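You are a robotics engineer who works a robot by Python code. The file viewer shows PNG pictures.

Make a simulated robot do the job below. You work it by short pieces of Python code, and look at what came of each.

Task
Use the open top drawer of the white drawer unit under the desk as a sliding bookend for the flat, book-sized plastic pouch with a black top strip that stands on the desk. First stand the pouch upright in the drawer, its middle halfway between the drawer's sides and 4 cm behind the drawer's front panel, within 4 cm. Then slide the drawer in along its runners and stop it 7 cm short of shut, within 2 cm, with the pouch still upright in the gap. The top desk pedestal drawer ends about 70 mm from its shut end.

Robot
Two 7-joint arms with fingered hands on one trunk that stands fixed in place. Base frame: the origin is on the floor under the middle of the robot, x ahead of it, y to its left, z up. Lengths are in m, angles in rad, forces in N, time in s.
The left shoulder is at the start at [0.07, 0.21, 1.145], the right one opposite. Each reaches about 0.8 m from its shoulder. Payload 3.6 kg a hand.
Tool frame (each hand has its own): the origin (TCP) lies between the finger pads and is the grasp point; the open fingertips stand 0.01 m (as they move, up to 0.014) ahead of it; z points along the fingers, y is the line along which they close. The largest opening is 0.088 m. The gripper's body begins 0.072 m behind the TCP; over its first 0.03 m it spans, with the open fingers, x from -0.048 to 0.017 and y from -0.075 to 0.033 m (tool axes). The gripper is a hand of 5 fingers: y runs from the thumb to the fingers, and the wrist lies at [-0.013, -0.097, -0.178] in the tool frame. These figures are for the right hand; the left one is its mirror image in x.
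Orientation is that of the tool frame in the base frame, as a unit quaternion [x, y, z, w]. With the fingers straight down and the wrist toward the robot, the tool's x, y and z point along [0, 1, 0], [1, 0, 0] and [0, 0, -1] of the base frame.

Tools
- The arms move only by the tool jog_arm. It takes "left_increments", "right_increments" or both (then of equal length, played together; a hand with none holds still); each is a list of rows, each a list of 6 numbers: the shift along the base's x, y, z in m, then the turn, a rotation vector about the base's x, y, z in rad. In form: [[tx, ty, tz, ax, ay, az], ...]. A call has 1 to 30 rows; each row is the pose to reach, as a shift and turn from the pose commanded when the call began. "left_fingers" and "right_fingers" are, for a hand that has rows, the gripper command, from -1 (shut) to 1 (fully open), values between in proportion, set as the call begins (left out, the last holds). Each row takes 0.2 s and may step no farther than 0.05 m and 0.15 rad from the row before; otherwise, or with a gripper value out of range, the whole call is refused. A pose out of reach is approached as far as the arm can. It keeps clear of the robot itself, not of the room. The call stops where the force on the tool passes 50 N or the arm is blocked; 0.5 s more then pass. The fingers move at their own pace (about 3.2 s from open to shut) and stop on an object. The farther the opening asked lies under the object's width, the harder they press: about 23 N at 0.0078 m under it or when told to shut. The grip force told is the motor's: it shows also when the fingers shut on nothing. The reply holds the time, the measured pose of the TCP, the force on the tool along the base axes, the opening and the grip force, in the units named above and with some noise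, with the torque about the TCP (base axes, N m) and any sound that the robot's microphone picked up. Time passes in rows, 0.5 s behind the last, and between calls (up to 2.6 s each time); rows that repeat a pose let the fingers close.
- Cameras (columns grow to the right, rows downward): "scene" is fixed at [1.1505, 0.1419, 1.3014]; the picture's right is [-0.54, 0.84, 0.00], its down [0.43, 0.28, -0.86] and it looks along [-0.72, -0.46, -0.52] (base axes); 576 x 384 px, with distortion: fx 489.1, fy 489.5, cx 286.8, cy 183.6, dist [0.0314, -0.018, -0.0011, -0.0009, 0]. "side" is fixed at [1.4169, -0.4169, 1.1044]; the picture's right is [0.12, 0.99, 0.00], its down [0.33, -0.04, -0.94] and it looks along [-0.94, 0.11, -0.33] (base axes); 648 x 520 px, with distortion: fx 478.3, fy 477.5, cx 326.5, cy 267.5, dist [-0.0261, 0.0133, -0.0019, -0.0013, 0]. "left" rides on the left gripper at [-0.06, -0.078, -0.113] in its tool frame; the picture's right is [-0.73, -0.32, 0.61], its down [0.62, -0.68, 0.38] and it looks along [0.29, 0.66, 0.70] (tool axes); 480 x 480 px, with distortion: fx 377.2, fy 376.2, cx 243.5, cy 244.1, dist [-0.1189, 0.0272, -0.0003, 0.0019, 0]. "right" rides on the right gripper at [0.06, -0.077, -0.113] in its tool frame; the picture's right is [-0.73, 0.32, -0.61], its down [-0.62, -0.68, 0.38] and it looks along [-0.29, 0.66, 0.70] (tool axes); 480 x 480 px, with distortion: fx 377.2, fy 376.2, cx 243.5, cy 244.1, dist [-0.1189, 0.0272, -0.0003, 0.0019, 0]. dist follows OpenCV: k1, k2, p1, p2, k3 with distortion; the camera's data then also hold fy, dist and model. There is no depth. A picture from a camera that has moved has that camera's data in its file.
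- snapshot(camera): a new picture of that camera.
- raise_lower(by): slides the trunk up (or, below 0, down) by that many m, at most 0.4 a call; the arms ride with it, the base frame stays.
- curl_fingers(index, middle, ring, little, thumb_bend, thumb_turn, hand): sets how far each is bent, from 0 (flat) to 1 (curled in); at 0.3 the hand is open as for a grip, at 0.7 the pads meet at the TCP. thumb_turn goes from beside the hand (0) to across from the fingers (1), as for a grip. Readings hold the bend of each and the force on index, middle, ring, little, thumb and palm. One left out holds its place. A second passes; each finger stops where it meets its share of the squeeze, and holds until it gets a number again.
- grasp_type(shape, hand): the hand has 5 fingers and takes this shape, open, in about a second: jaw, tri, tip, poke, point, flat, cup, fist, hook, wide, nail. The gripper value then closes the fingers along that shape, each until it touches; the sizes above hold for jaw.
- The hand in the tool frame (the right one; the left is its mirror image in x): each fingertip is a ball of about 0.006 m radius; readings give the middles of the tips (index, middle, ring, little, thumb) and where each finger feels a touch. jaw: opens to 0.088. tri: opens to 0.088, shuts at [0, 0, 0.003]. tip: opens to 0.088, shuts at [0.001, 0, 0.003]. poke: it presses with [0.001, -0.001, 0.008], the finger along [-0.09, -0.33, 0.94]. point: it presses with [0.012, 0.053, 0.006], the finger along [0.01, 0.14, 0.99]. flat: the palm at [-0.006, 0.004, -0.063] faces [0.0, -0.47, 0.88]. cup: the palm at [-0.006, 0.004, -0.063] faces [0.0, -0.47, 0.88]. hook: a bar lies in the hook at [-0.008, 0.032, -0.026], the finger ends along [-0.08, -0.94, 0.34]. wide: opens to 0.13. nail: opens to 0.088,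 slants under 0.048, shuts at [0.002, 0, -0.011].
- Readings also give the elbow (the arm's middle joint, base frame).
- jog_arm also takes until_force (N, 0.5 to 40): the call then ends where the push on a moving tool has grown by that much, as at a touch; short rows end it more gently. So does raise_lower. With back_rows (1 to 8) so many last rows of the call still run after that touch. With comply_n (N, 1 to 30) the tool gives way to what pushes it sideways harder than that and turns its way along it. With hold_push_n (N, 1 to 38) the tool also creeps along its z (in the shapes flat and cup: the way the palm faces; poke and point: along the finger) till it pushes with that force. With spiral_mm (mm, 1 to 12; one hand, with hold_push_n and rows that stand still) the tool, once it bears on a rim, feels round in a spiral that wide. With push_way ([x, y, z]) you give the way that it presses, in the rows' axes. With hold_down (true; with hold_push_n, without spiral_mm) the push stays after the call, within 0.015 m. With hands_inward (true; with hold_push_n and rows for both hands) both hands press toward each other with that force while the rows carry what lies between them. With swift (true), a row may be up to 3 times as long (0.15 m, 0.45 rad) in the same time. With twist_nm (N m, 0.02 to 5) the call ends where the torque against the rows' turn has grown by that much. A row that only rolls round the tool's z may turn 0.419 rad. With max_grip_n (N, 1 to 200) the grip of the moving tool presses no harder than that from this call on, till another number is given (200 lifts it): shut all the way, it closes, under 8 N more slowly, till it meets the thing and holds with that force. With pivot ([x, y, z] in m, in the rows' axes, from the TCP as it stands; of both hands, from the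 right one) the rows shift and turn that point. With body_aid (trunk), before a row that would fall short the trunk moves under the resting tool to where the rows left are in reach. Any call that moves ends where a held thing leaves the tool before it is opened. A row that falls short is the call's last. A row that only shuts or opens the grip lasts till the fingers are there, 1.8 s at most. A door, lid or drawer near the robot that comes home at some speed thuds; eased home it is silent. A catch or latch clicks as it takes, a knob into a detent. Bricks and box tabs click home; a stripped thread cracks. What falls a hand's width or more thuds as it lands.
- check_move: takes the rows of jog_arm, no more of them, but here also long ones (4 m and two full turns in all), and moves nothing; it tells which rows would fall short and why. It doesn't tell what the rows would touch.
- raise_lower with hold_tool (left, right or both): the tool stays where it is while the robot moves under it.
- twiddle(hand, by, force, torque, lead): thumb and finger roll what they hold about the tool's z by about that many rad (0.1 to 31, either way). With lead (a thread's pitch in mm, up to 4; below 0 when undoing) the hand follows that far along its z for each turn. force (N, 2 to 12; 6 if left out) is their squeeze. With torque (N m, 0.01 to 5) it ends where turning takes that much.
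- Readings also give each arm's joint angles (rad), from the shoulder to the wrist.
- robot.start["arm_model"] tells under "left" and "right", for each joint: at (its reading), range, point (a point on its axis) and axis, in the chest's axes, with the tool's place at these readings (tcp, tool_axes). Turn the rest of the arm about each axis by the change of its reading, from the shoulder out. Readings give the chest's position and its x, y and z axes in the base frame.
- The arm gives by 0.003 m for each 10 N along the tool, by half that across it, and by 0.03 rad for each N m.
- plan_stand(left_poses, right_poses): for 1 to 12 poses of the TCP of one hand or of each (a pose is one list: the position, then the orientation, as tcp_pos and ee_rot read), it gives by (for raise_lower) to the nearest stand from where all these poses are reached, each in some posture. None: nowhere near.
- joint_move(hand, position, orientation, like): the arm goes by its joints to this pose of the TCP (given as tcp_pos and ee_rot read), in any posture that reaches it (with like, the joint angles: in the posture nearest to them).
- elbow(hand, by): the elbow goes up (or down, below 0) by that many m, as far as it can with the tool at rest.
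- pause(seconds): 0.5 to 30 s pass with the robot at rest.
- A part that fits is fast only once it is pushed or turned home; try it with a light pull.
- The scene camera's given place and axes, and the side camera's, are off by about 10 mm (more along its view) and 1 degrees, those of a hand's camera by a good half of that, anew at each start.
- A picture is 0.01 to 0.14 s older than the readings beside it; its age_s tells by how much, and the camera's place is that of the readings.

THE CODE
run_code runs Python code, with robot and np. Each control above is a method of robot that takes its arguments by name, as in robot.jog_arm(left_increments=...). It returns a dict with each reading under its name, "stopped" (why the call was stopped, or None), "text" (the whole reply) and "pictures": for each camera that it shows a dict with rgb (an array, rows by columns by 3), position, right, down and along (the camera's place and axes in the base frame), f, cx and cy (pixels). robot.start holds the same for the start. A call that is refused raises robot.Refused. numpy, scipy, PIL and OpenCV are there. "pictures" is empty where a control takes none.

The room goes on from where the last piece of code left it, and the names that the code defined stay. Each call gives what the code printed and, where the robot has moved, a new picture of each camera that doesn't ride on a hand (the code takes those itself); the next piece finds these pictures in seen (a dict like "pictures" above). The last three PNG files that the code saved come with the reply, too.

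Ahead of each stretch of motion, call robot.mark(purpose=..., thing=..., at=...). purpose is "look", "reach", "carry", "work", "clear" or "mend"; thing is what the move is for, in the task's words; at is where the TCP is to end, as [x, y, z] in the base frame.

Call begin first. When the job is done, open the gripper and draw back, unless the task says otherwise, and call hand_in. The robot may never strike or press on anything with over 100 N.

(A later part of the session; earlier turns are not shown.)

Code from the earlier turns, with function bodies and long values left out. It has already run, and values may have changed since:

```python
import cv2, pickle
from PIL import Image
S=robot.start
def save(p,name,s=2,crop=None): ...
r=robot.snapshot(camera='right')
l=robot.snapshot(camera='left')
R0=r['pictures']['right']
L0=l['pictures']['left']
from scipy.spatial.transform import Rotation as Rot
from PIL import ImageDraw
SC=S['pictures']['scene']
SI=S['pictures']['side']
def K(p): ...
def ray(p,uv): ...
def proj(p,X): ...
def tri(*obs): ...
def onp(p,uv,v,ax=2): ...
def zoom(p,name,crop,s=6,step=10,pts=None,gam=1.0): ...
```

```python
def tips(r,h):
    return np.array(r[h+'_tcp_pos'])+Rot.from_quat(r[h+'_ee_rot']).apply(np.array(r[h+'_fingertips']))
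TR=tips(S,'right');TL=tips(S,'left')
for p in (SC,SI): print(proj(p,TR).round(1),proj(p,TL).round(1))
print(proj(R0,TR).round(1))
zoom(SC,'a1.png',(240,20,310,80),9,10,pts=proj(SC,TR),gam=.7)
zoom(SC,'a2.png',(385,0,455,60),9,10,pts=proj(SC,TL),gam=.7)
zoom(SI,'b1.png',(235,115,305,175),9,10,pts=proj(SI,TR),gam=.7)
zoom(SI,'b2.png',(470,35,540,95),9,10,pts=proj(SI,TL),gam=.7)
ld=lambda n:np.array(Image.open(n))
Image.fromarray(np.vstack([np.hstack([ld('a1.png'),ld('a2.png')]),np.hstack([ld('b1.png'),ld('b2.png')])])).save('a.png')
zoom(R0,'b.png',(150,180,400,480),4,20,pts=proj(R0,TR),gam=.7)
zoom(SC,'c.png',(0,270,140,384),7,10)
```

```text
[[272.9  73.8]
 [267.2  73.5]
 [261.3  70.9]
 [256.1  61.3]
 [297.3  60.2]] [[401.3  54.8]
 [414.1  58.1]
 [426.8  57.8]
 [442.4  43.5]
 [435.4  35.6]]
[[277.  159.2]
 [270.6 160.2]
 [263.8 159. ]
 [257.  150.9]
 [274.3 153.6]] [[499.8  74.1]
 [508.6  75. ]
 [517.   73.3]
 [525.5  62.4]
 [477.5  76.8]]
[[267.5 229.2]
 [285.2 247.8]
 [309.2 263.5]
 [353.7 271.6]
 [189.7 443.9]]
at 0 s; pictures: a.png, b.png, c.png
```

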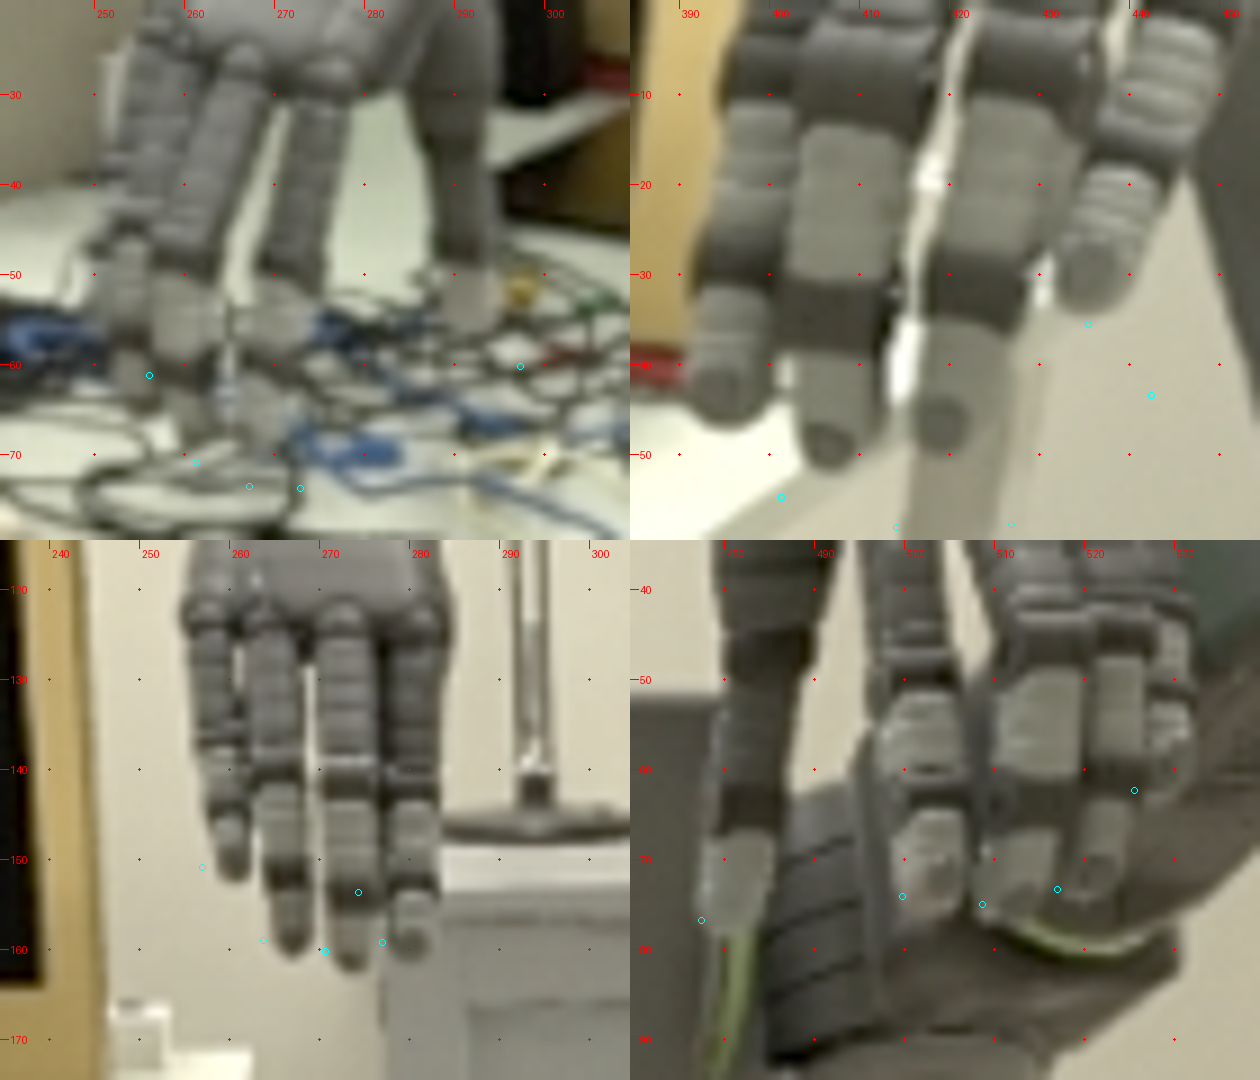

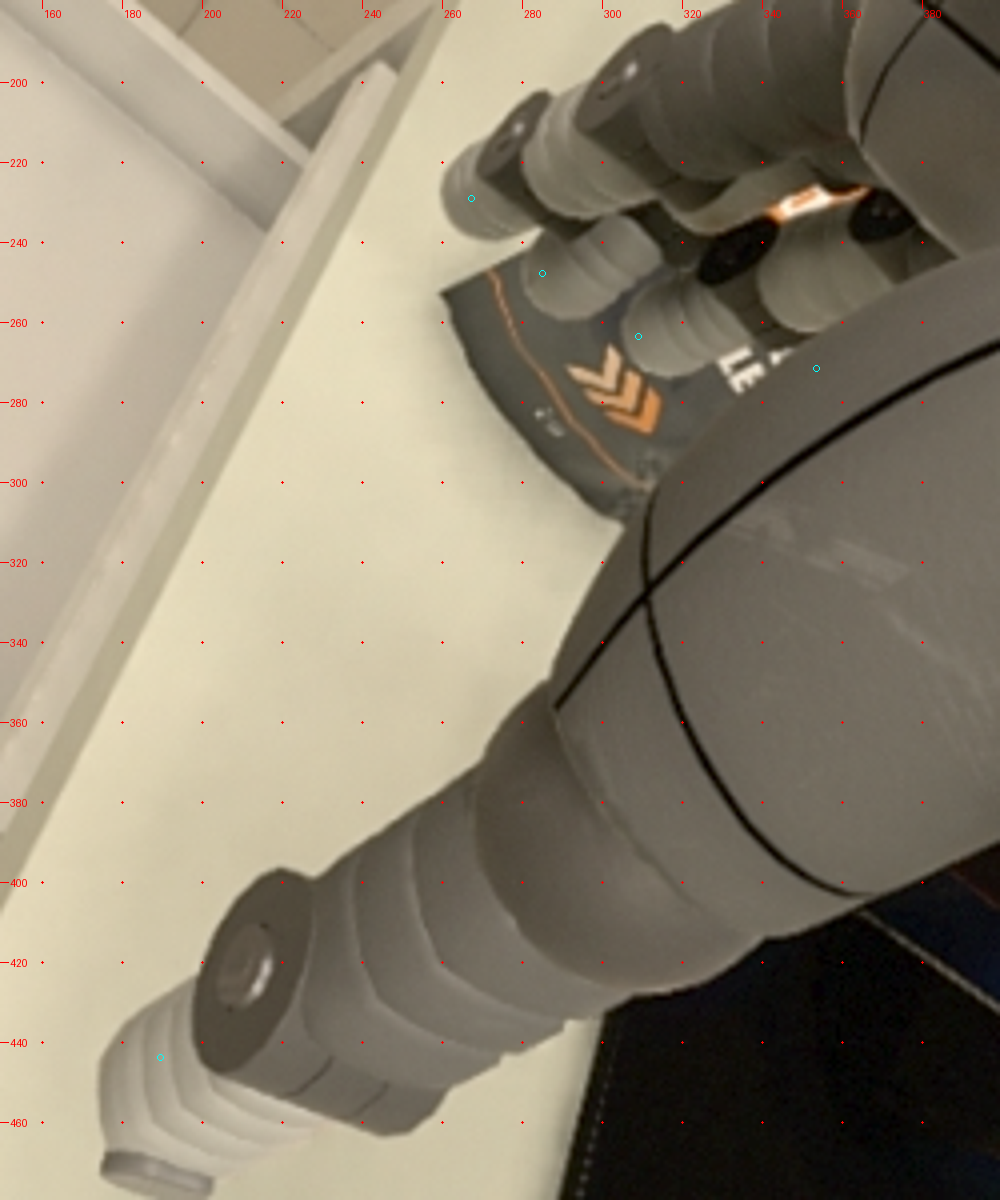

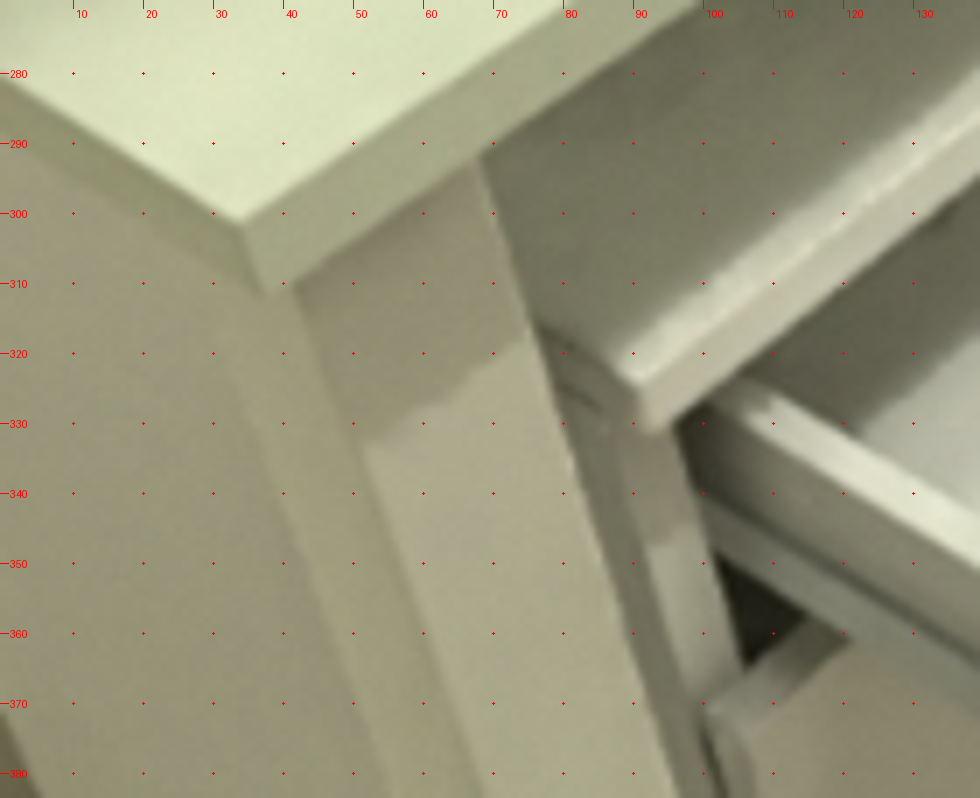

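```python
from scipy.optimize import least_squares
cams={'sc':SC,'si':SI,'r0':R0}
grp={'sc':0,'si':1,'r0':2}
OBS={
'desk':{'sc':(34,301.5),'si':(239.3,395.3),'r0':(296.3,118.3)},
'deskb':{'sc':(37.5,312),'si':(240.3,411)},
'f-o':{'sc':(339,264.7),'si':(369,328.3)},
'f-i':{'sc':(333,262),'si':(361.8,328.6)},
'f+o':{'si':(417.8,443),'r0':(121,98)},
'f+i':{'si':(407.7,443.5),'r0':(127.8,104.2)},
'in+':{'si':(393,440.5),'r0':(116,127.5)},
'pb+':{'sc':(170.3,192.7),'si':(228.7,294.3),'r0':(259.3,252.8)},
'pt-':{'sc':(130,100.5),'si':(164.7,205.5)},
'pt+':{'sc':(161.7,117.3),'si':(223.5,206.5)},
'pl-':{'sc':(133.7,111),'si':(170,216)},
'pl+':{'sc':(159.5,125.7),'si':(220.3,218)},
'u-':{'sc':(231.5,214),'r0':(138.5,381.5)},
'u+':{'sc':(90.7,324.5),'r0':(243.5,194.5),'si':(229,445.5)},
'h-':{'sc':(327,327),'si':(395,374.7)},
'h+':{'si':(417,422),'r0':(55,134)},
'hp+':{'sc':(287,379),'si':(413,415.5),'r0':(47.5,139.5)},
}
KN=[('si',TR[0],(280,158.5)),('si',TR[1],(273.6,160)),('si',TR[2],(267,158.7)),('si',TR[3],(260.3,150.3)),
('si',TL[0],(502.5,71.5)),('si',TL[1],(512,73)),('si',TL[2],(520.5,71)),('si',TL[4],(481,74.5)),
('sc',TL[0],(395.3,43)),('sc',TL[1],(407,47.5)),('sc',TL[2],(419.5,46)),('sc',TL[3],(435.3,30.5)),('sc',TR[4],(292,54)),('sc',TR[0],(268.5,67))]
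def adj(p,x):
    M=np.array([p['right'],p['down'],p['along']]).T
    q=dict(p);M2=M@Rot.from_rotvec(x[3:]).as_matrix()
    q['position']=np.array(p['position'])+M@x[:3];q['right'],q['down'],q['along']=M2.T;return q
def BA(extra=None):
    names=list(OBS)
    X0=np.array([tri(*[(cams[c],uv) for c,uv in OBS[n].items()])[0] for n in names])
    def res(x):
        C={c:adj(cams[c],x[6*grp[c]:6*grp[c]+6]) for c in cams};P=dict(zip(names,x[18:].reshape(-1,3)));r=[]
        for n in names:
            for c,uv in OBS[n].items(): r+=list((proj(C[c],P[n])[0]-uv)/.7)
        for c,X,uv in KN: r+=list((proj(C[c],X)[0]-uv)/1.3)
        sg=np.array([.006,.006,.01,.01,.01,.01])
        r+=list(x[:6]/sg)+list(x[6:12]/sg)+list(x[12:18]/sg/.55)
        z=[P[n][2] for n in('f-o','f-i','f+o','f+i')];r+=list((z-np.mean(z))/.001)
        r+=[(P['u-'][2]-P['u+'][2])/.001,(P['desk'][2]-P['pb+'][2])/.002,(P['h-'][2]-P['h+'][2])/.001]
        if extra: r+=extra(P,C)
        return np.array(r)
    s=least_squares(res,np.r_[np.zeros(18),X0.ravel()],loss='soft_l1')
    print(s.x[:18].reshape(3,6).round(4),np.abs(s.fun).max(),s.fun.std())
    return {c:adj(cams[c],s.x[6*grp[c]:6*grp[c]+6]) for c in cams},dict(zip(names,s.x[18:].reshape(-1,3))),s.x[:18].reshape(3,6)
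C,P,DX=BA()
for n in P: print(n,P[n].round(4))
print('floor corner', onp(C['r0'],(105.5,145.5),P['in+'][0],0), onp(C['r0'],(105.5,145.5),P['in+'][1],1))
a=onp(C['si'],(360,347.3),P['in+'][2]);print('in-',a, onp(C['si'],(359,368.5),a[0],0))
zd=P['desk'][2]
for uv in [(177,291),(190,294),(205,295.2),(215,295.7),(228.7,294.3)]: print('si',onp(C['si'],uv,zd))
for uv in [(145,178),(150,183),(158,189),(164,192),(170.3,192.7)]: print('sc',onp(C['sc'],uv,zd))
for uv in [(259.3,252.8),(266,269),(276,283),(290,298),(305,311)]: print('r',onp(C['r0'],uv,zd))
print('monitor',tri((C['sc'],(201,120)),(C['si'],(222,224))))
```

```text
[[ 0.003   0.0084  0.0011 -0.005   0.0063  0.008 ]
 [-0.0004  0.0007 -0.0006 -0.0011 -0.0073  0.0047]
 [-0.0005  0.0005  0.0031  0.0007 -0.0013 -0.0042]] 1.4078153321048779 0.35616765967128616
desk [ 0.8972 -0.4711  0.7526]
deskb [ 0.8972 -0.4718  0.729 ]
f-o [ 0.3901 -0.2017  0.5755]
f-i [ 0.3884 -0.2182  0.5752]
f+o [ 0.8056 -0.2026  0.5753]
f+i [ 0.805  -0.2194  0.5755]
in+ [ 0.7636 -0.2325  0.549 ]
pb+ [ 0.5643 -0.5106  0.7541]
pt- [ 0.5385 -0.6141  0.9233]
pt+ [ 0.5602 -0.507   0.9216]
pl- [ 0.5405 -0.6064  0.9037]
pl+ [ 0.5619 -0.5144  0.9021]
u- [ 0.3882 -0.4986  0.6008]
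u+ [ 0.8063 -0.5022  0.6009]
h- [ 0.5133 -0.1638  0.5183]
h+ [ 0.6825 -0.1647  0.5185]
hp+ [ 0.6621 -0.1657  0.5194]
floor corner [ 0.7636 -0.2336  0.49  ] [ 0.7689 -0.2325  0.484 ]
in- [ 0.4338 -0.2307  0.549 ] [ 0.4338 -0.232   0.4915]
si [ 0.5314 -0.612   0.7526]
si [ 0.55   -0.5845  0.7526]
si [ 0.5597 -0.5551  0.7526]
si [ 0.5645 -0.5359  0.7526]
si [ 0.5608 -0.5106  0.7526]
sc [ 0.5474 -0.6005  0.7526]
sc [ 0.5566 -0.5762  0.7526]
sc [ 0.565  -0.5444  0.7526]
sc [ 0.5669 -0.5255  0.7526]
sc [ 0.5621 -0.5127  0.7526]
r [ 0.5662 -0.5118  0.7526]
r [ 0.5518 -0.5302  0.7526]
r [ 0.5444 -0.552   0.7526]
r [ 0.54   -0.5805  0.7526]
r [ 0.5395 -0.6106  0.7526]
monitor (array([ 0.4335, -0.5271,  0.8607]), [0.002, 0.002])
at 0 s; pictures: none, as the robot has not moved
```

```python
print('2nd drawer', onp(C['r0'],(107,392.5),0.389,0),onp(C['r0'],(115,397),0.389,0),onp(C['sc'],(101,371),0.805,0),onp(C['sc'],(105.5,374),0.805,0))
print('2nd handle',onp(C['si'],(263.3,496.3),0.6825,0),'3rd',onp(C['si'],(268,509.5),0.5133,0))
print('mon top',onp(C['si'],(212,73),0.4335,0),onp(C['si'],(212,73),-0.527,1))
print('mon bottom',onp(C['sc'],(63,80),0.8607),onp(C['si'],(28,228),0.8607))
print('mon edge scene',onp(C['sc'],(191,0),-0.527,1),onp(C['sc'],(205,117),-0.527,1))
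print('desk edge',onp(C['sc'],(404,54),zd),onp(C['si'],(262.5,171.5),zd))
AM=S['arm_model']['right']
def fk(q,ch):
    R=np.eye(3);t=np.zeros(3);pts=[]
    for i in range(7):
        p=np.array(AM['point'][i]);a=np.array(AM['axis'][i]);a/=np.linalg.norm(a)
        pts.append(R@p+t)
        Ri=Rot.from_rotvec(a*(q[i]-AM['at'][i])).as_matrix()
        t=t+R@(p-Ri@p);R=R@Ri
    A=np.array(S['chest axes']).T
    return A@(R@np.array(AM['tcp'])+t)+ch, A@R@np.array(AM['tool_axes']).T, np.array(pts)@A.T+ch
ch0=np.array(S['chest position'])
print(fk(S['right_joint angles'],ch0))
def ori(yaw,tilt):
    B=Rot.from_matrix(np.array([[0,1,0],[1,0,0],[0,0,-1]]).T)
    return Rot.from_euler('z',yaw,degrees=True)*Rot.from_euler('x',-tilt,degrees=True)*B
print(ori(-11.5,40).as_matrix().T.round(3))
p0=np.array(S['right_tcp_pos']);r0=Rot.from_quat(S['right_ee_rot'])
def rel(p,R,p0,r0): return list(np.array(p)-p0)+list((R*r0.inv()).as_rotvec())
Rg=ori(-11.5,40);G=np.array([0.552,-0.547,0.891]);PG=G-0.085*Rg.apply([0,0,1])
print(PG)
W=[([0.45,-0.40,0.985],ori(-6,25)),(PG,Rg),(G,Rg),(G+[0,0.01,0.04],Rg),([0.58,-0.38,0.93],ori(20,40)),([0.585,-0.27,0.90],ori(90,40))]
print(robot.check_move(right_increments=[rel(p,R,p0,r0) for p,R in W])['text'])
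print(robot.plan_stand(right_poses=[[0.585,-0.252,0.63]+list(ori(90,40).as_quat()),[0.597,-0.18,0.555]+list(ori(0,45).as_quat()),[0.597,-0.43,0.555]+list(ori(0,45).as_quat())])['text'])
```

```text
2nd drawer [ 0.389  -0.5055  0.4552] [ 0.389  -0.5202  0.4581] [ 0.805  -0.518   0.4576] [ 0.805  -0.5047  0.4576]
2nd handle [ 0.6825 -0.4636  0.3714] 3rd [ 0.5133 -0.4651  0.1598]
mon top [ 0.4335 -0.5222  1.1505] [ 0.3885 -0.527   1.1526]
mon bottom [ 0.4277 -0.9953  0.8607] [ 0.4202 -0.9155  0.8607]
mon edge scene [ 0.4267 -0.527   1.1052] [ 0.4207 -0.527   0.865 ]
desk edge [-0.6026 -0.4519  0.7526] [-1.0683 -0.4681  0.7526]
(array([ 0.31259574, -0.40343163,  0.98295641]), array([[ 2.61129888e-03,  1.00000135e+00, -6.63235270e-04],
       [ 9.99999288e-01, -2.61736348e-03,  3.94122029e-05],
       [ 3.64197435e-05, -6.64418234e-04, -1.00000631e+00]]), array([[ 0.06994473, -0.14232769,  1.144975  ],
       [ 0.06991774, -0.21032782,  1.1449866 ],
       [ 0.05144689, -0.26109651,  1.21947214],
       [ 0.02891176, -0.39856742,  1.38546732],
       [ 0.09721376, -0.4209856 ,  1.31943357],
       [ 0.2157666 , -0.41576635,  1.16080486],
       [ 0.24884543, -0.41584796,  1.11691306]]))
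[[ 0.153  0.751 -0.643]
 [ 0.98  -0.199  0.   ]
 [-0.128 -0.63  -0.766]]
[ 0.56289286 -0.49345991  0.95611378]
every row is in reach
right fingertips at the last pose, as now bent (base frame): [[0.582, -0.22, 0.894], [0.593, -0.219, 0.903], [0.602, -0.219, 0.914], [0.602, -0.221, 0.935], [0.586, -0.319, 0.898]]
by: -0.4
at 0 s; pictures: scene, side
```

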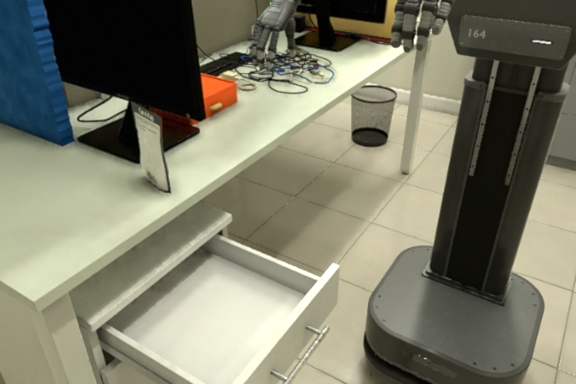

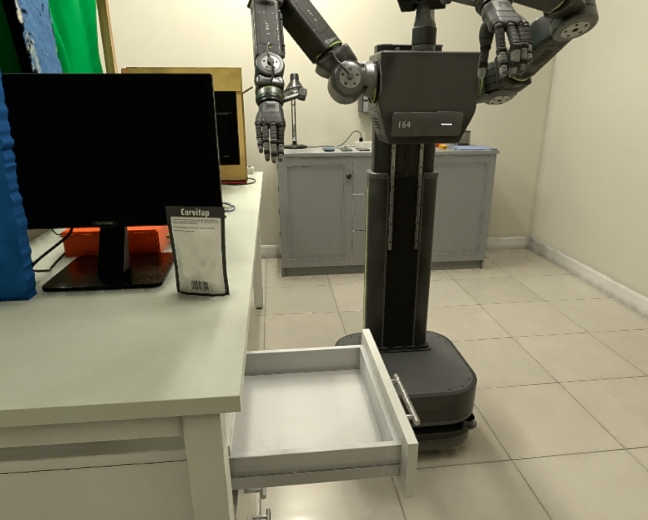

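```python
from scipy.interpolate import CubicSpline,PchipInterpolator
from scipy.spatial.transform import RotationSpline,Slerp
lo,hi=np.array(AM['range']).T
def ik(p,R,q,ch):
    def f(x):
        a,b,_=fk(x,ch);return np.r_[(a-p)*100,(Rot.from_matrix(b)*R.inv()).as_rotvec()*30,(x-q)*.3]
    s=least_squares(f,np.clip(q,lo+1e-4,hi-1e-4),bounds=(lo,hi));return s.x,np.abs(s.fun[:6]).max()
def path(W,v=0.03,w=0.11,n=None):
    ps=np.array([p for p,_ in W],float);Rs=Rot.concatenate([R for _,R in W])
    d=[max(np.linalg.norm(ps[i+1]-ps[i])/v,(Rs[i+1]*Rs[i].inv()).magnitude()/w,1e-3) for i in range(len(W)-1)]
    t=np.r_[0,np.cumsum(d)];n=n or int(np.ceil(t[-1]))+3
    sp=np.minimum(1,np.minimum(np.arange(1,n+1),np.arange(n,0,-1))/3.5);s=np.minimum(np.cumsum(sp)/sp.sum()*t[-1],t[-1])
    rv=(Rs*Rs[0].inv()).as_rotvec()
    return [(a,Rot.from_rotvec(b)*Rs[0]) for a,b in zip(PchipInterpolator(t,ps)(s),PchipInterpolator(t,rv)(s))]
def dbox(X,a,b): return np.linalg.norm(np.maximum(0,np.maximum(np.array(a)-X,X-np.array(b))),axis=-1)
def sim(pp,q,ch,every=3):
    q=np.array(q)
    for i,(p,R) in enumerate(pp):
        q,e=ik(p,R,q,ch);_,_,J=fk(q,ch)
        X=np.vstack([np.linspace(J[k],J[k+1],8) for k in range(2,6)]+[np.linspace(J[6],p+R.apply([-.015,-.02,-.08]),8)])
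        cam=p+R.apply([.06,-.077,-.113])
        if i%every==0 or i==len(pp)-1: print(i,p.round(3),'e%.2f'%e,q.round(2),'elb',J[3].round(2),'mon %.3f desk %.3f cam %.3f'%(dbox(X,[.385,-1,.86],[.435,-.522,1.153]).min(),dbox(X,[-1,-1,.72],[.9,-.47,.753]).min(),dbox(cam,[.385,-1,.86],[.435,-.522,1.153])))
    return q
pp=path([(p0,r0),([0.47,-0.41,0.98],ori(-6,26)),(PG,Rg)]);print(len(pp))
q=sim(pp,S['right_joint angles'],ch0)
q=sim(path([(PG,Rg),(G,Rg)]),q,ch0)
q=sim(path([(G,Rg),(G+[0,0.01,0.04],Rg),([0.575,-0.40,0.93],ori(15,40)),([0.585,-0.27,0.92],ori(90,40))]),q,ch0)
for dz in (-.15,-.25):
    print(dz)
    ch=ch0+[0,0,dz]
    q2=sim(path([([0.585,-0.27,0.92+dz],ori(90,40)),([0.585,-0.25,0.63],ori(90,40))]),q,ch)
    q2=sim(path([([0.585,-0.25,0.63],ori(90,40)),([0.55,-0.25,0.70],ori(90,40)),([0.57,-0.13,0.66],ori(45,45)),([0.597,-0.17,0.56],ori(0,45))]),q2,ch)
    q2=sim(path([([0.597,-0.17,0.56],ori(0,45)),([0.597,-0.43,0.56],ori(0,45))]),q2,ch)
```

```text
13
0 [ 0.323 -0.405  0.983] e0.00 [ 0.2   2.55 -0.84  2.46  0.45 -0.07  1.7 ] elb [ 0.04 -0.4   1.39] mon 0.133 desk 0.315 cam 0.228
3 [ 0.394 -0.406  0.982] e0.00 [-0.11  2.57 -0.47  2.37  0.64 -0.35  1.68] elb [ 0.12 -0.39  1.39] mon 0.122 desk 0.318 cam 0.214
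6 [ 0.469 -0.41   0.98 ] e0.00 [-0.4   2.57 -0.13  2.16  0.92 -0.64  1.47] elb [ 0.2  -0.38  1.37] mon 0.136 desk 0.317 cam 0.223
9 [ 0.532 -0.451  0.968] e0.00 [-0.66  2.57  0.02  1.86  1.02 -0.76  1.31] elb [ 0.25 -0.38  1.33] mon 0.136 desk 0.294 cam 0.200
12 [ 0.563 -0.493  0.956] e0.00 [-0.81  2.57  0.04  1.64  1.06 -0.75  1.2 ] elb [ 0.28 -0.38  1.3 ] mon 0.136 desk 0.275 cam 0.177
0 [ 0.562 -0.498  0.951] e0.00 [-0.82  2.56  0.04  1.63  1.04 -0.74  1.22] elb [ 0.28 -0.38  1.3 ] mon 0.132 desk 0.269 cam 0.173
3 [ 0.555 -0.534  0.907] e0.00 [-0.93  2.48  0.03  1.56  0.9  -0.69  1.29] elb [ 0.28 -0.4   1.27] mon 0.104 desk 0.225 cam 0.138
5 [ 0.552 -0.547  0.891] e0.00 [-0.98  2.45  0.04  1.52  0.86 -0.67  1.32] elb [ 0.28 -0.41  1.25] mon 0.094 desk 0.209 cam 0.125
0 [ 0.552 -0.546  0.902] e0.00 [-0.95  2.46  0.02  1.53  0.88 -0.67  1.29] elb [ 0.28 -0.4   1.26] mon 0.094 desk 0.219 cam 0.126
3 [ 0.556 -0.509  0.931] e0.00 [-0.84  2.5   0.02  1.65  0.9  -0.7   1.27] elb [ 0.27 -0.39  1.29] mon 0.116 desk 0.249 cam 0.154
6 [ 0.574 -0.41   0.93 ] e0.00 [-0.82  2.51  0.14  1.83  0.63 -0.69  1.31] elb [ 0.27 -0.39  1.29] mon 0.161 desk 0.266 cam 0.216
9 [ 0.579 -0.359  0.929] e0.00 [-0.81  2.45  0.19  1.91  0.38 -0.58  1.26] elb [ 0.26 -0.4   1.29] mon 0.158 desk 0.282 cam 0.228
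12 [ 0.582 -0.317  0.927] e0.00 [-0.83  2.37  0.26  1.92  0.16 -0.4   1.17] elb [ 0.26 -0.42  1.28] mon 0.147 desk 0.295 cam 0.228
15 [ 0.584 -0.286  0.924] e0.00 [-0.9   2.27  0.36  1.85 -0.03 -0.13  1.06] elb [ 0.25 -0.44  1.25] mon 0.126 desk 0.303 cam 0.214
18 [ 0.585 -0.271  0.921] e0.00 [-1.03  2.18  0.54  1.72 -0.15  0.22  0.89] elb [ 0.24 -0.45  1.22] mon 0.102 desk 0.301 cam 0.188
20 [ 0.585 -0.27   0.92 ] e0.00 [-1.08  2.16  0.6   1.66 -0.16  0.34  0.82] elb [ 0.24 -0.46  1.21] mon 0.095 desk 0.298 cam 0.178
-0.15
0 [ 0.585 -0.269  0.763] e0.00 [-1.11  2.16  0.62  1.66 -0.16  0.33  0.8 ] elb [ 0.25 -0.46  1.06] mon 0.095 desk 0.182 cam 0.186
3 [ 0.585 -0.26   0.7  ] e0.02 [-1.15  2.41  0.32  1.59  0.96  0.4  -0.18] elb [ 0.29 -0.41  1.06] mon 0.118 desk 0.146 cam 0.219
6 [ 0.585 -0.251  0.637] e3.46 [-1.15  2.57  0.13  1.65  1.43  0.52 -0.54] elb [ 0.32 -0.37  1.07] mon 0.146 desk 0.141 cam 0.263
7 [ 0.585 -0.25   0.63 ] e4.02 [-1.15  2.57  0.13  1.66  1.45  0.52 -0.56] elb [ 0.32 -0.37  1.07] mon 0.147 desk 0.141 cam 0.269
0 [ 0.58 -0.25  0.64] e3.09 [-1.15  2.57  0.13  1.66  1.45  0.52 -0.56] elb [ 0.32 -0.37  1.07] mon 0.146 desk 0.141 cam 0.261
3 [ 0.55 -0.25  0.7 ] e0.00 [-1.04  2.54  0.09  1.76  1.43  0.53 -0.55] elb [ 0.3  -0.38  1.1 ] mon 0.142 desk 0.153 cam 0.225
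6 [ 0.555 -0.206  0.691] e0.01 [-1.11  2.57  0.25  1.88  2.27  0.46 -1.25] elb [ 0.32 -0.37  1.09] mon 0.165 desk 0.208 cam 0.293
9 [ 0.565 -0.141  0.671] e4.38 [-1.15  2.57  0.39  2.02  2.86  0.71 -1.6 ] elb [ 0.32 -0.37  1.08] mon 0.166 desk 0.249 cam 0.417
12 [ 0.575 -0.13   0.645] e8.32 [-1.15  2.57  0.32  2.02  2.86  0.82 -1.39] elb [ 0.32 -0.37  1.08] mon 0.165 desk 0.234 cam 0.482
15 [ 0.586 -0.14   0.605] e12.04 [-1.15  2.57  0.23  1.99  2.86  0.83 -1.16] elb [ 0.32 -0.37  1.08] mon 0.164 desk 0.207 cam 0.526
18 [ 0.596 -0.166  0.565] e14.37 [-1.15  2.57  0.14  1.92  2.86  0.76 -0.92] elb [ 0.32 -0.37  1.07] mon 0.161 desk 0.173 cam 0.547
19 [ 0.597 -0.17   0.56 ] e14.55 [-1.15  2.57  0.13  1.91  2.86  0.75 -0.89] elb [ 0.32 -0.37  1.07] mon 0.160 desk 0.168 cam 0.549
0 [ 0.597 -0.178  0.56 ] e14.35 [-1.15  2.57  0.12  1.9   2.86  0.74 -0.89] elb [ 0.32 -0.37  1.07] mon 0.160 desk 0.164 cam 0.542
3 [ 0.597 -0.245  0.56 ] e12.68 [-1.15  2.57  0.05  1.84  2.86  0.7  -0.85] elb [ 0.32 -0.38  1.07] mon 0.150 desk 0.132 cam 0.486
6 [ 0.597 -0.328  0.56 ] e10.52 [-1.15  2.57 -0.03  1.75  2.86  0.64 -0.81] elb [ 0.32 -0.38  1.07] mon 0.136 desk 0.090 cam 0.420
9 [ 0.597 -0.406  0.56 ] e8.67 [-1.15  2.57 -0.11  1.65  2.86  0.57 -0.76] elb [ 0.31 -0.38  1.07] mon 0.114 desk 0.050 cam 0.364
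11 [ 0.597 -0.43   0.56 ] e8.88 [-1.15  2.57 -0.14  1.63  2.86  0.54 -0.74] elb [ 0.31 -0.38  1.07] mon 0.105 desk 0.038 cam 0.349
-0.25
0 [ 0.585 -0.268  0.666] e0.00 [-1.09  2.16  0.61  1.66 -0.16  0.33  0.81] elb [ 0.25 -0.46  0.96] mon 0.096 desk 0.119 cam 0.232
3 [ 0.585 -0.252  0.634] e0.01 [-1.15  2.24  0.56  1.65  0.22  0.27  0.46] elb [ 0.27 -0.44  0.95] mon 0.103 desk 0.116 cam 0.264
4 [ 0.585 -0.25   0.63 ] e0.00 [-1.15  2.26  0.53  1.65  0.34  0.27  0.35] elb [ 0.27 -0.44  0.96] mon 0.105 desk 0.117 cam 0.269
0 [ 0.58 -0.25  0.64] e0.00 [-1.1   2.26  0.5   1.68  0.33  0.26  0.37] elb [ 0.26 -0.44  0.97] mon 0.106 desk 0.122 cam 0.261
3 [ 0.55 -0.25  0.7 ] e0.00 [-0.78  2.25  0.29  1.87  0.32  0.26  0.46] elb [ 0.23 -0.44  1.02] mon 0.120 desk 0.153 cam 0.225
6 [ 0.555 -0.206  0.691] e0.00 [-0.93  2.26  0.51  2.01  0.36 -0.18  0.54] elb [ 0.25 -0.44  1.  ] mon 0.138 desk 0.191 cam 0.293
9 [ 0.565 -0.141  0.671] e0.00 [-1.15  2.55  0.75  2.05  0.37 -0.85  0.94] elb [ 0.32 -0.37  0.98] mon 0.169 desk 0.242 cam 0.417
12 [ 0.575 -0.13   0.645] e3.52 [-1.15  2.57  0.77  2.05  0.52 -1.04  1.07] elb [ 0.32 -0.36  0.99] mon 0.173 desk 0.249 cam 0.482
15 [ 0.586 -0.14   0.605] e6.35 [-1.15  2.57  0.74  2.01  0.64 -1.14  1.21] elb [ 0.32 -0.36  0.98] mon 0.172 desk 0.245 cam 0.526
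18 [ 0.596 -0.166  0.565] e7.69 [-1.15  2.57  0.68  1.95  0.75 -1.16  1.34] elb [ 0.32 -0.36  0.98] mon 0.171 desk 0.237 cam 0.547
19 [ 0.597 -0.17   0.56 ] e7.80 [-1.15  2.57  0.67  1.94  0.77 -1.16  1.36] elb [ 0.32 -0.36  0.98] mon 0.171 desk 0.235 cam 0.549
0 [ 0.597 -0.178  0.56 ] e7.64 [-1.15  2.57  0.66  1.93  0.76 -1.16  1.36] elb [ 0.32 -0.36  0.98] mon 0.171 desk 0.234 cam 0.542
3 [ 0.597 -0.245  0.56 ] e6.24 [-1.15  2.57  0.56  1.87  0.73 -1.11  1.37] elb [ 0.32 -0.36  0.98] mon 0.169 desk 0.218 cam 0.486
6 [ 0.597 -0.328  0.56 ] e4.60 [-1.15  2.57  0.42  1.77  0.69 -1.01  1.4 ] elb [ 0.32 -0.37  0.98] mon 0.167 desk 0.189 cam 0.420
9 [ 0.597 -0.406  0.56 ] e3.40 [-1.15  2.57  0.26  1.66  0.64 -0.86  1.45] elb [ 0.32 -0.37  0.98] mon 0.159 desk 0.132 cam 0.364
11 [ 0.597 -0.43   0.56 ] e3.17 [-1.15  2.57  0.21  1.62  0.62 -0.81  1.48] elb [ 0.32 -0.37  0.97] mon 0.153 desk 0.113 cam 0.349
at 0 s; pictures: none, as the robot has not moved
```

```python
cur=[p0.copy(),r0]
def show(r):
    for k in ('stopped','t','right_tcp_pos','right_ee_rot','right_contact_force','right_wrist_torque','right_gripper_width','right_finger_force','right_finger forces','right_fingertips','right_joint angles','right_elbow','chest position'): print(k,r.get(k))
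    for ln in r['text'].split('\n'):
        if not ln.startswith(('left_','chest','trunk','t:')) and ln.split(':')[0] not in S: print('>>',ln)
def go(pp,**kw):
    global last
    r=robot.jog_arm(right_increments=[[float(x) for x in rel(p,R,*cur)] for p,R in pp],**kw)
    if r['stopped'] or np.linalg.norm(np.array(r['right_tcp_pos'])-pp[-1][0])>0.01: cur[:]=[np.array(r['right_tcp_pos']),Rot.from_quat(r['right_ee_rot'])];print('cur reset')
    else: cur[:]=[np.array(pp[-1][0]),pp[-1][1]]
    last=r;show(r);return r
def snapR(): return adj(robot.snapshot(camera='right')['pictures']['right'],DX[2])
robot.mark(purpose='reach',thing='plastic pouch with a black top strip',at=G.tolist())
r=go(pp,right_fingers=0.4)
R1=snapR();rd1=r
zoom(R1,'a.png',(0,0,480,480),2,40,pts=proj(R1,np.array([P['pt-'],P['pt+'],P['pb+'],G])),gam=.7)
```

```text
stopped None
t 4.0
right_tcp_pos [0.5619, -0.4949, 0.9557]
right_ee_rot [0.727, 0.596, -0.263, 0.217]
right_contact_force [0.1, 0.7, -0.7]
right_wrist_torque [-0.03, -0.01, 0.01]
right_gripper_width 0.0642
right_finger_force 0.2
right_finger forces [0.1, 0.0, 0.1, 0.1, 0.0, 0.0]
right_fingertips [[0.0048, 0.0355, 0.0048], [-0.0098, 0.0381, 0.0031], [-0.0228, 0.038, 0.0001], [-0.0367, 0.0386, -0.0109], [0.0008, -0.0367, 0.0034]]
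right_joint angles [-0.843, 2.325, 0.298, 1.66, 0.946, -0.962, 1.038]
right_elbow [0.2503, -0.4302, 1.2677]
chest position [0.0039, -0.0028, 1.1445]
>> right joints allow a turn about the tool's z of: [0.698, -1.571]
at 4 s; pictures: scene, side, a.png
```

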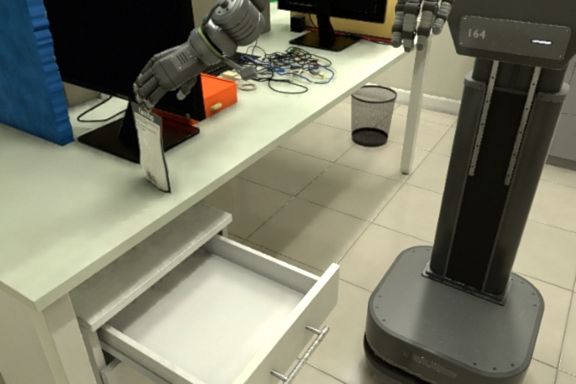

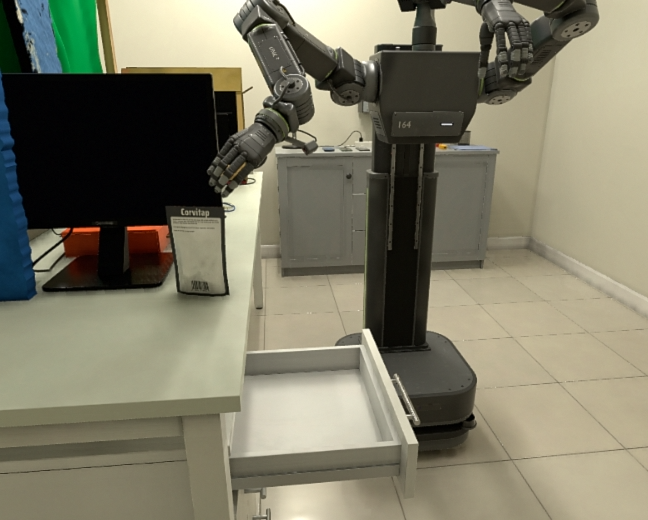

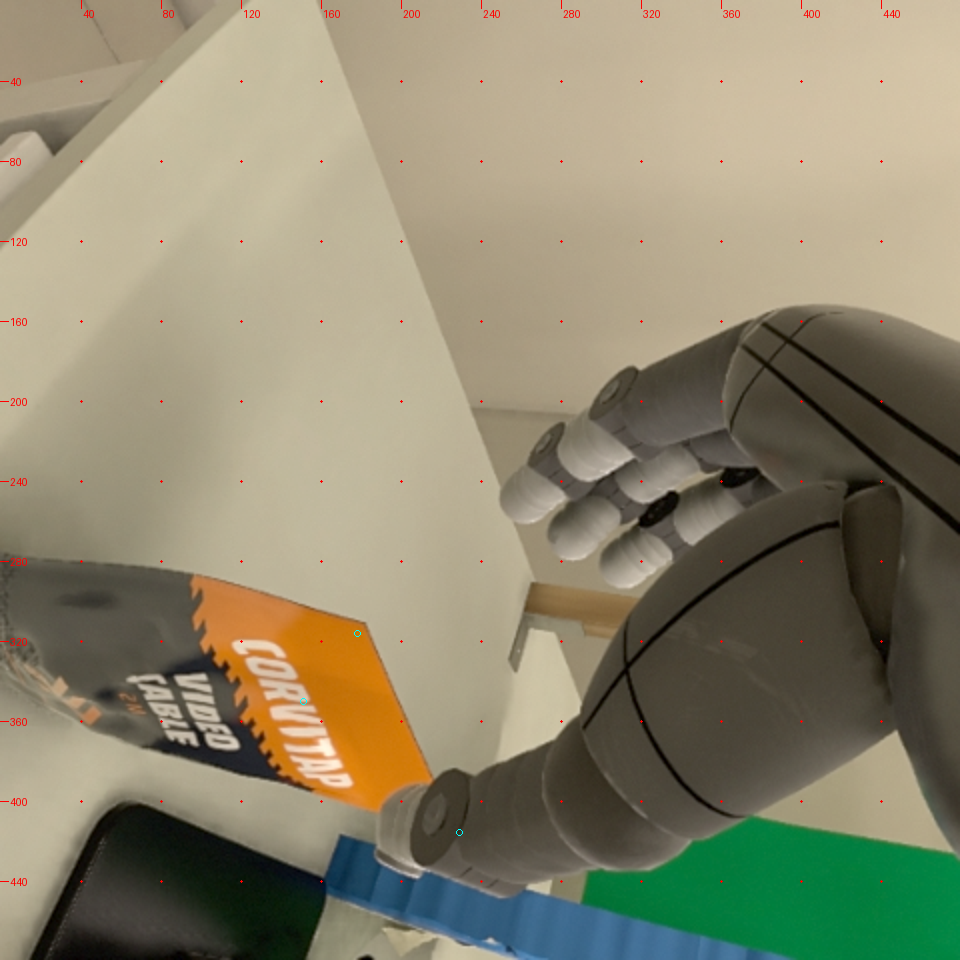

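```python
X,e=tri((R1,(182.5,310.5)),(R1,(182.5,310.5)),(R1,(182.5,310.5)),(C['sc'],(161.7,117.3)),(C['si'],(223.5,206.5)));print(X,e)
Y=onp(R1,(215,388),X[2]);print(Y,np.degrees(np.arctan2((X-Y)[0],(X-Y)[1])))
q=sim(path([(PG,Rg),(G,Rg)]),r['right_joint angles'],ch0)
q=sim(path([(G,Rg),(G+[0,0.01,0.04],Rg),([0.575,-0.38,0.93],ori(15,40)),([0.585,-0.25,0.92],ori(90,40))]),q,ch0)
zoom(seen['side'],'a.png',(150,0,400,300),4,20)
```

```text
[ 0.5627 -0.506   0.9228] [0.0003, 0.0003, 0.0003, 0.0015, 0.0009]
[ 0.5464 -0.5749  0.9228] 13.310025476942952
0 [ 0.562 -0.498  0.951] e0.00 [-0.87  2.33  0.3   1.63  0.94 -0.94  1.04] elb [ 0.25 -0.43  1.26] mon 0.115 desk 0.269 cam 0.173
3 [ 0.555 -0.534  0.907] e0.00 [-0.98  2.27  0.28  1.56  0.84 -0.85  1.09] elb [ 0.26 -0.44  1.24] mon 0.086 desk 0.225 cam 0.138
5 [ 0.552 -0.547  0.891] e0.00 [-1.02  2.26  0.28  1.52  0.8  -0.82  1.11] elb [ 0.26 -0.44  1.23] mon 0.078 desk 0.209 cam 0.125
0 [ 0.552 -0.546  0.901] e0.00 [-0.99  2.26  0.27  1.53  0.82 -0.83  1.09] elb [ 0.25 -0.44  1.23] mon 0.078 desk 0.219 cam 0.126
3 [ 0.555 -0.512  0.931] e0.00 [-0.89  2.28  0.28  1.64  0.85 -0.89  1.06] elb [ 0.25 -0.44  1.25] mon 0.098 desk 0.249 cam 0.153
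6 [ 0.571 -0.411  0.93 ] e0.00 [-0.9   2.35  0.35  1.82  0.71 -0.87  1.1 ] elb [ 0.26 -0.42  1.26] mon 0.140 desk 0.266 cam 0.223
9 [ 0.577 -0.352  0.929] e0.00 [-0.9   2.35  0.38  1.91  0.55 -0.75  1.06] elb [ 0.26 -0.42  1.26] mon 0.149 desk 0.287 cam 0.247
12 [ 0.581 -0.308  0.928] e0.00 [-0.9   2.33  0.4   1.94  0.4  -0.57  0.98] elb [ 0.26 -0.43  1.26] mon 0.147 desk 0.304 cam 0.252
15 [ 0.583 -0.274  0.925] e0.00 [-0.92  2.29  0.42  1.91  0.25 -0.31  0.88] elb [ 0.25 -0.43  1.25] mon 0.137 desk 0.314 cam 0.243
18 [ 0.585 -0.253  0.922] e0.00 [-0.98  2.25  0.47  1.8   0.12  0.04  0.75] elb [ 0.25 -0.44  1.24] mon 0.121 desk 0.316 cam 0.218
21 [ 0.585 -0.25   0.92 ] e0.00 [-1.04  2.24  0.52  1.69  0.06  0.28  0.66] elb [ 0.26 -0.44  1.23] mon 0.109 desk 0.311 cam 0.198
at 4 s; pictures: a.png
```

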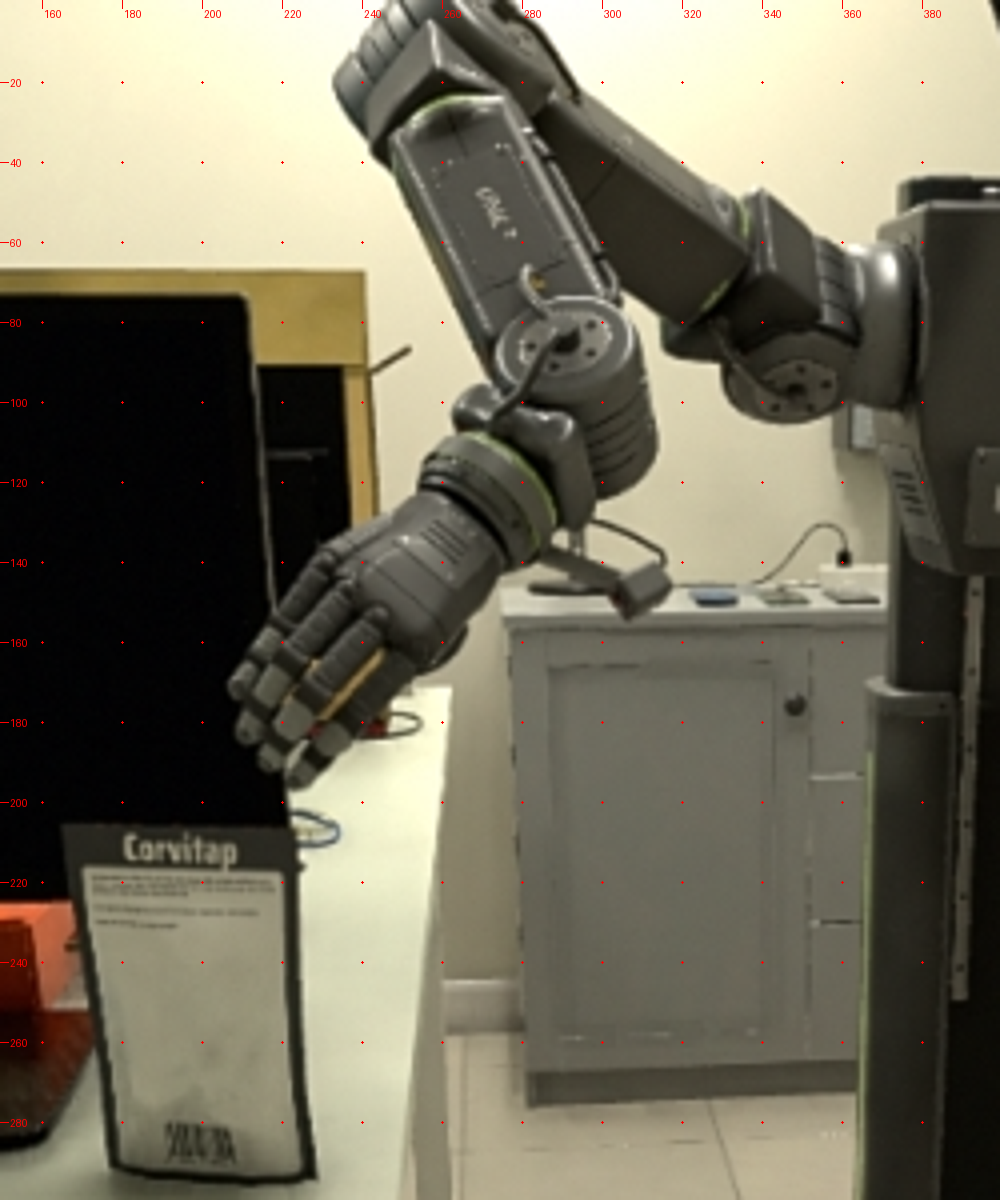

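```python
Rg=ori(-13,40);G=np.array([0.5545,-0.5445,0.891])
robot.mark(purpose='reach',thing='plastic pouch with a black top strip',at=G.tolist())
r=go(path([tuple(cur),(G,Rg)],v=0.02),right_fingers=-0.2)
R2=snapR()
zoom(R2,'a.png',(0,0,480,480),2,40,pts=proj(R2,np.vstack([X,Y,G,tips(r,'right')])),gam=.7)
```

```text
stopped None
t 6.5
right_tcp_pos [0.554, -0.5454, 0.8902]
right_ee_rot [0.735, 0.584, -0.27, 0.213]
right_contact_force [0.2, -0.3, -0.3]
right_wrist_torque [-0.01, 0.03, 0.0]
right_gripper_width 0.0357
right_finger_force 0.0
right_finger forces [0.1, 0.1, 0.1, 0.0, 0.0, 0.0]
right_fingertips [[0.0056, 0.0237, 0.0032], [-0.0089, 0.023, 0.0031], [-0.0231, 0.0243, 0.0002], [-0.0366, 0.0262, -0.01], [0.0, -0.0247, 0.0019]]
right_joint angles [-1.025, 2.267, 0.29, 1.527, 0.815, -0.853, 1.126]
right_elbow [0.2578, -0.4378, 1.2256]
chest position [0.0039, -0.0029, 1.1445]
>> right joints allow a turn about the tool's z of: [0.524, -0.524]
at 7 s; pictures: scene, side, a.png
```

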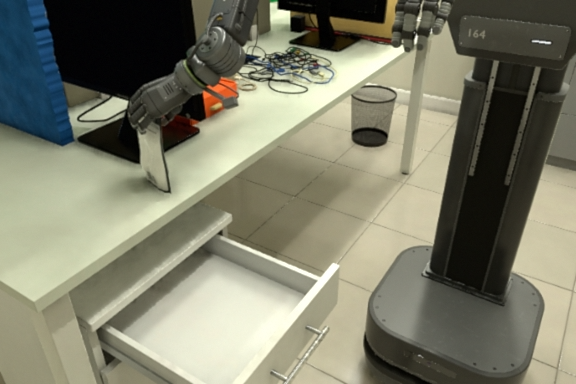

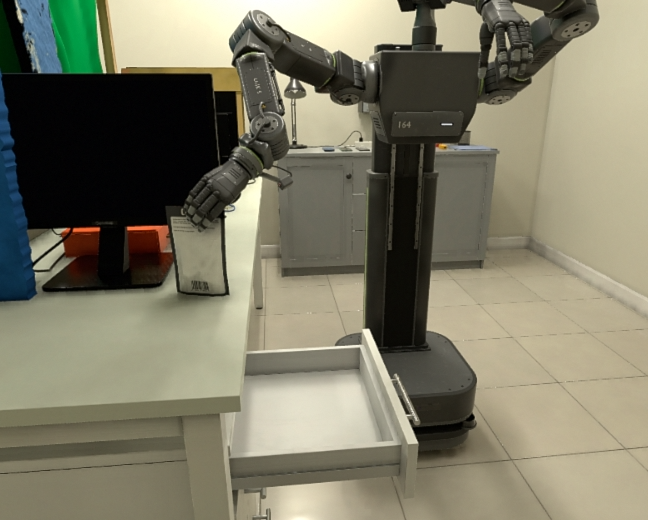

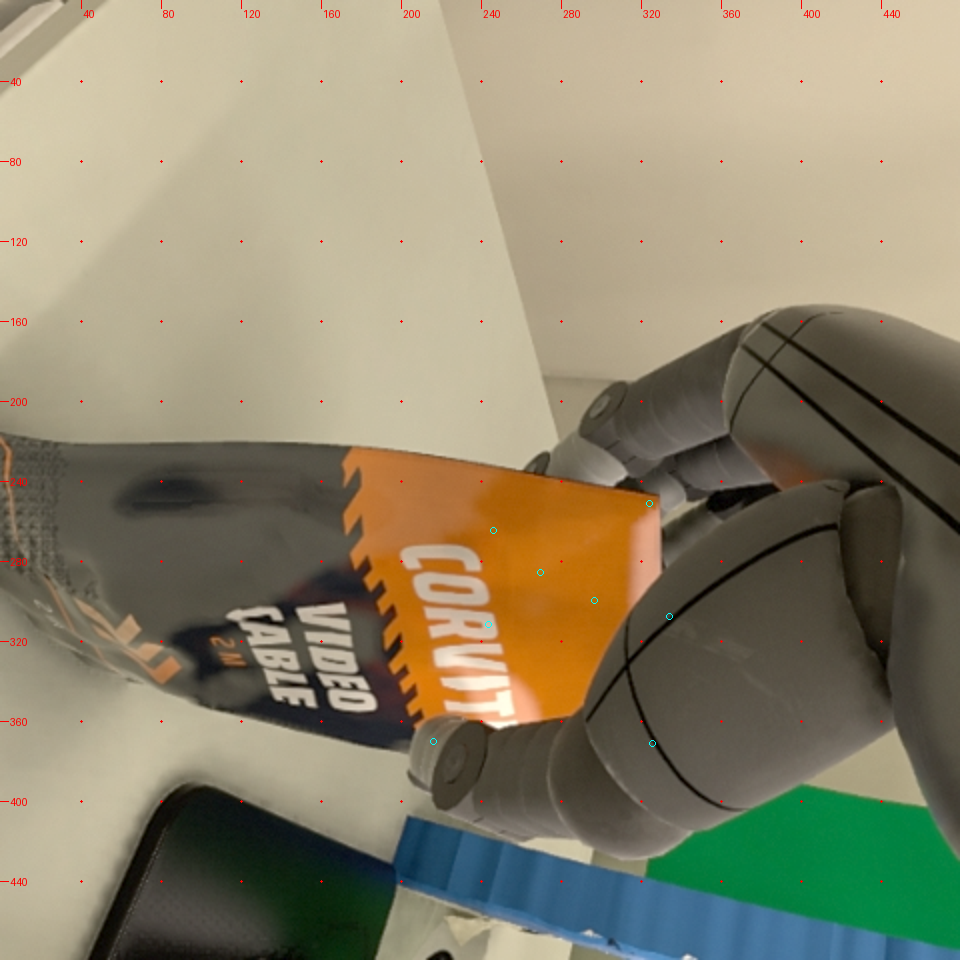

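```python
print(tri((R1,(182.5,310.5)),(R2,(329,246.7))))
r=go([tuple(cur)],right_fingers=-1,max_grip_n=12)
R3=snapR()
zoom(R3,'a.png',(0,0,480,480),2,40,pts=proj(R3,np.vstack([X,Y,G,tips(r,'right')])),gam=.7)
```

```text
(array([ 0.562 , -0.5028,  0.9246]), [0.0004, 0.0004])
stopped None
t 9.0
right_tcp_pos [0.5545, -0.5454, 0.8902]
right_ee_rot [0.735, 0.585, -0.27, 0.213]
right_contact_force [0.1, -0.9, 0.8]
right_wrist_torque [0.01, -0.04, -0.02]
right_gripper_width 0.0003
right_finger_force 8.6
right_finger forces [5.4, 1.8, 1.1, 0.2, 7.8, 0.0]
right_fingertips [[0.0064, 0.0062, 0.0033], [-0.0099, 0.0014, 0.0032], [-0.023, -0.0011, 0.0003], [-0.0358, 0.0004, -0.01], [0.0021, -0.0088, 0.0019]]
right_joint angles [-1.026, 2.269, 0.291, 1.525, 0.815, -0.852, 1.124]
right_elbow [0.2597, -0.4407, 1.2275]
chest position [0.0039, -0.0029, 1.1445]
>> right_mean force: [-0.11, -0.05, 0.1]
>> right_touch: [[0.0076, 0.002, 0.0047], [-0.008, -0.0028, 0.004], [-0.0211, -0.0048, 0.0019], -, [-0.0004, -0.0052, 0.0004]]
>> right joints allow a turn about the tool's z of: [0.524, -0.524]
at 9 s; pictures: scene, side, a.png
```

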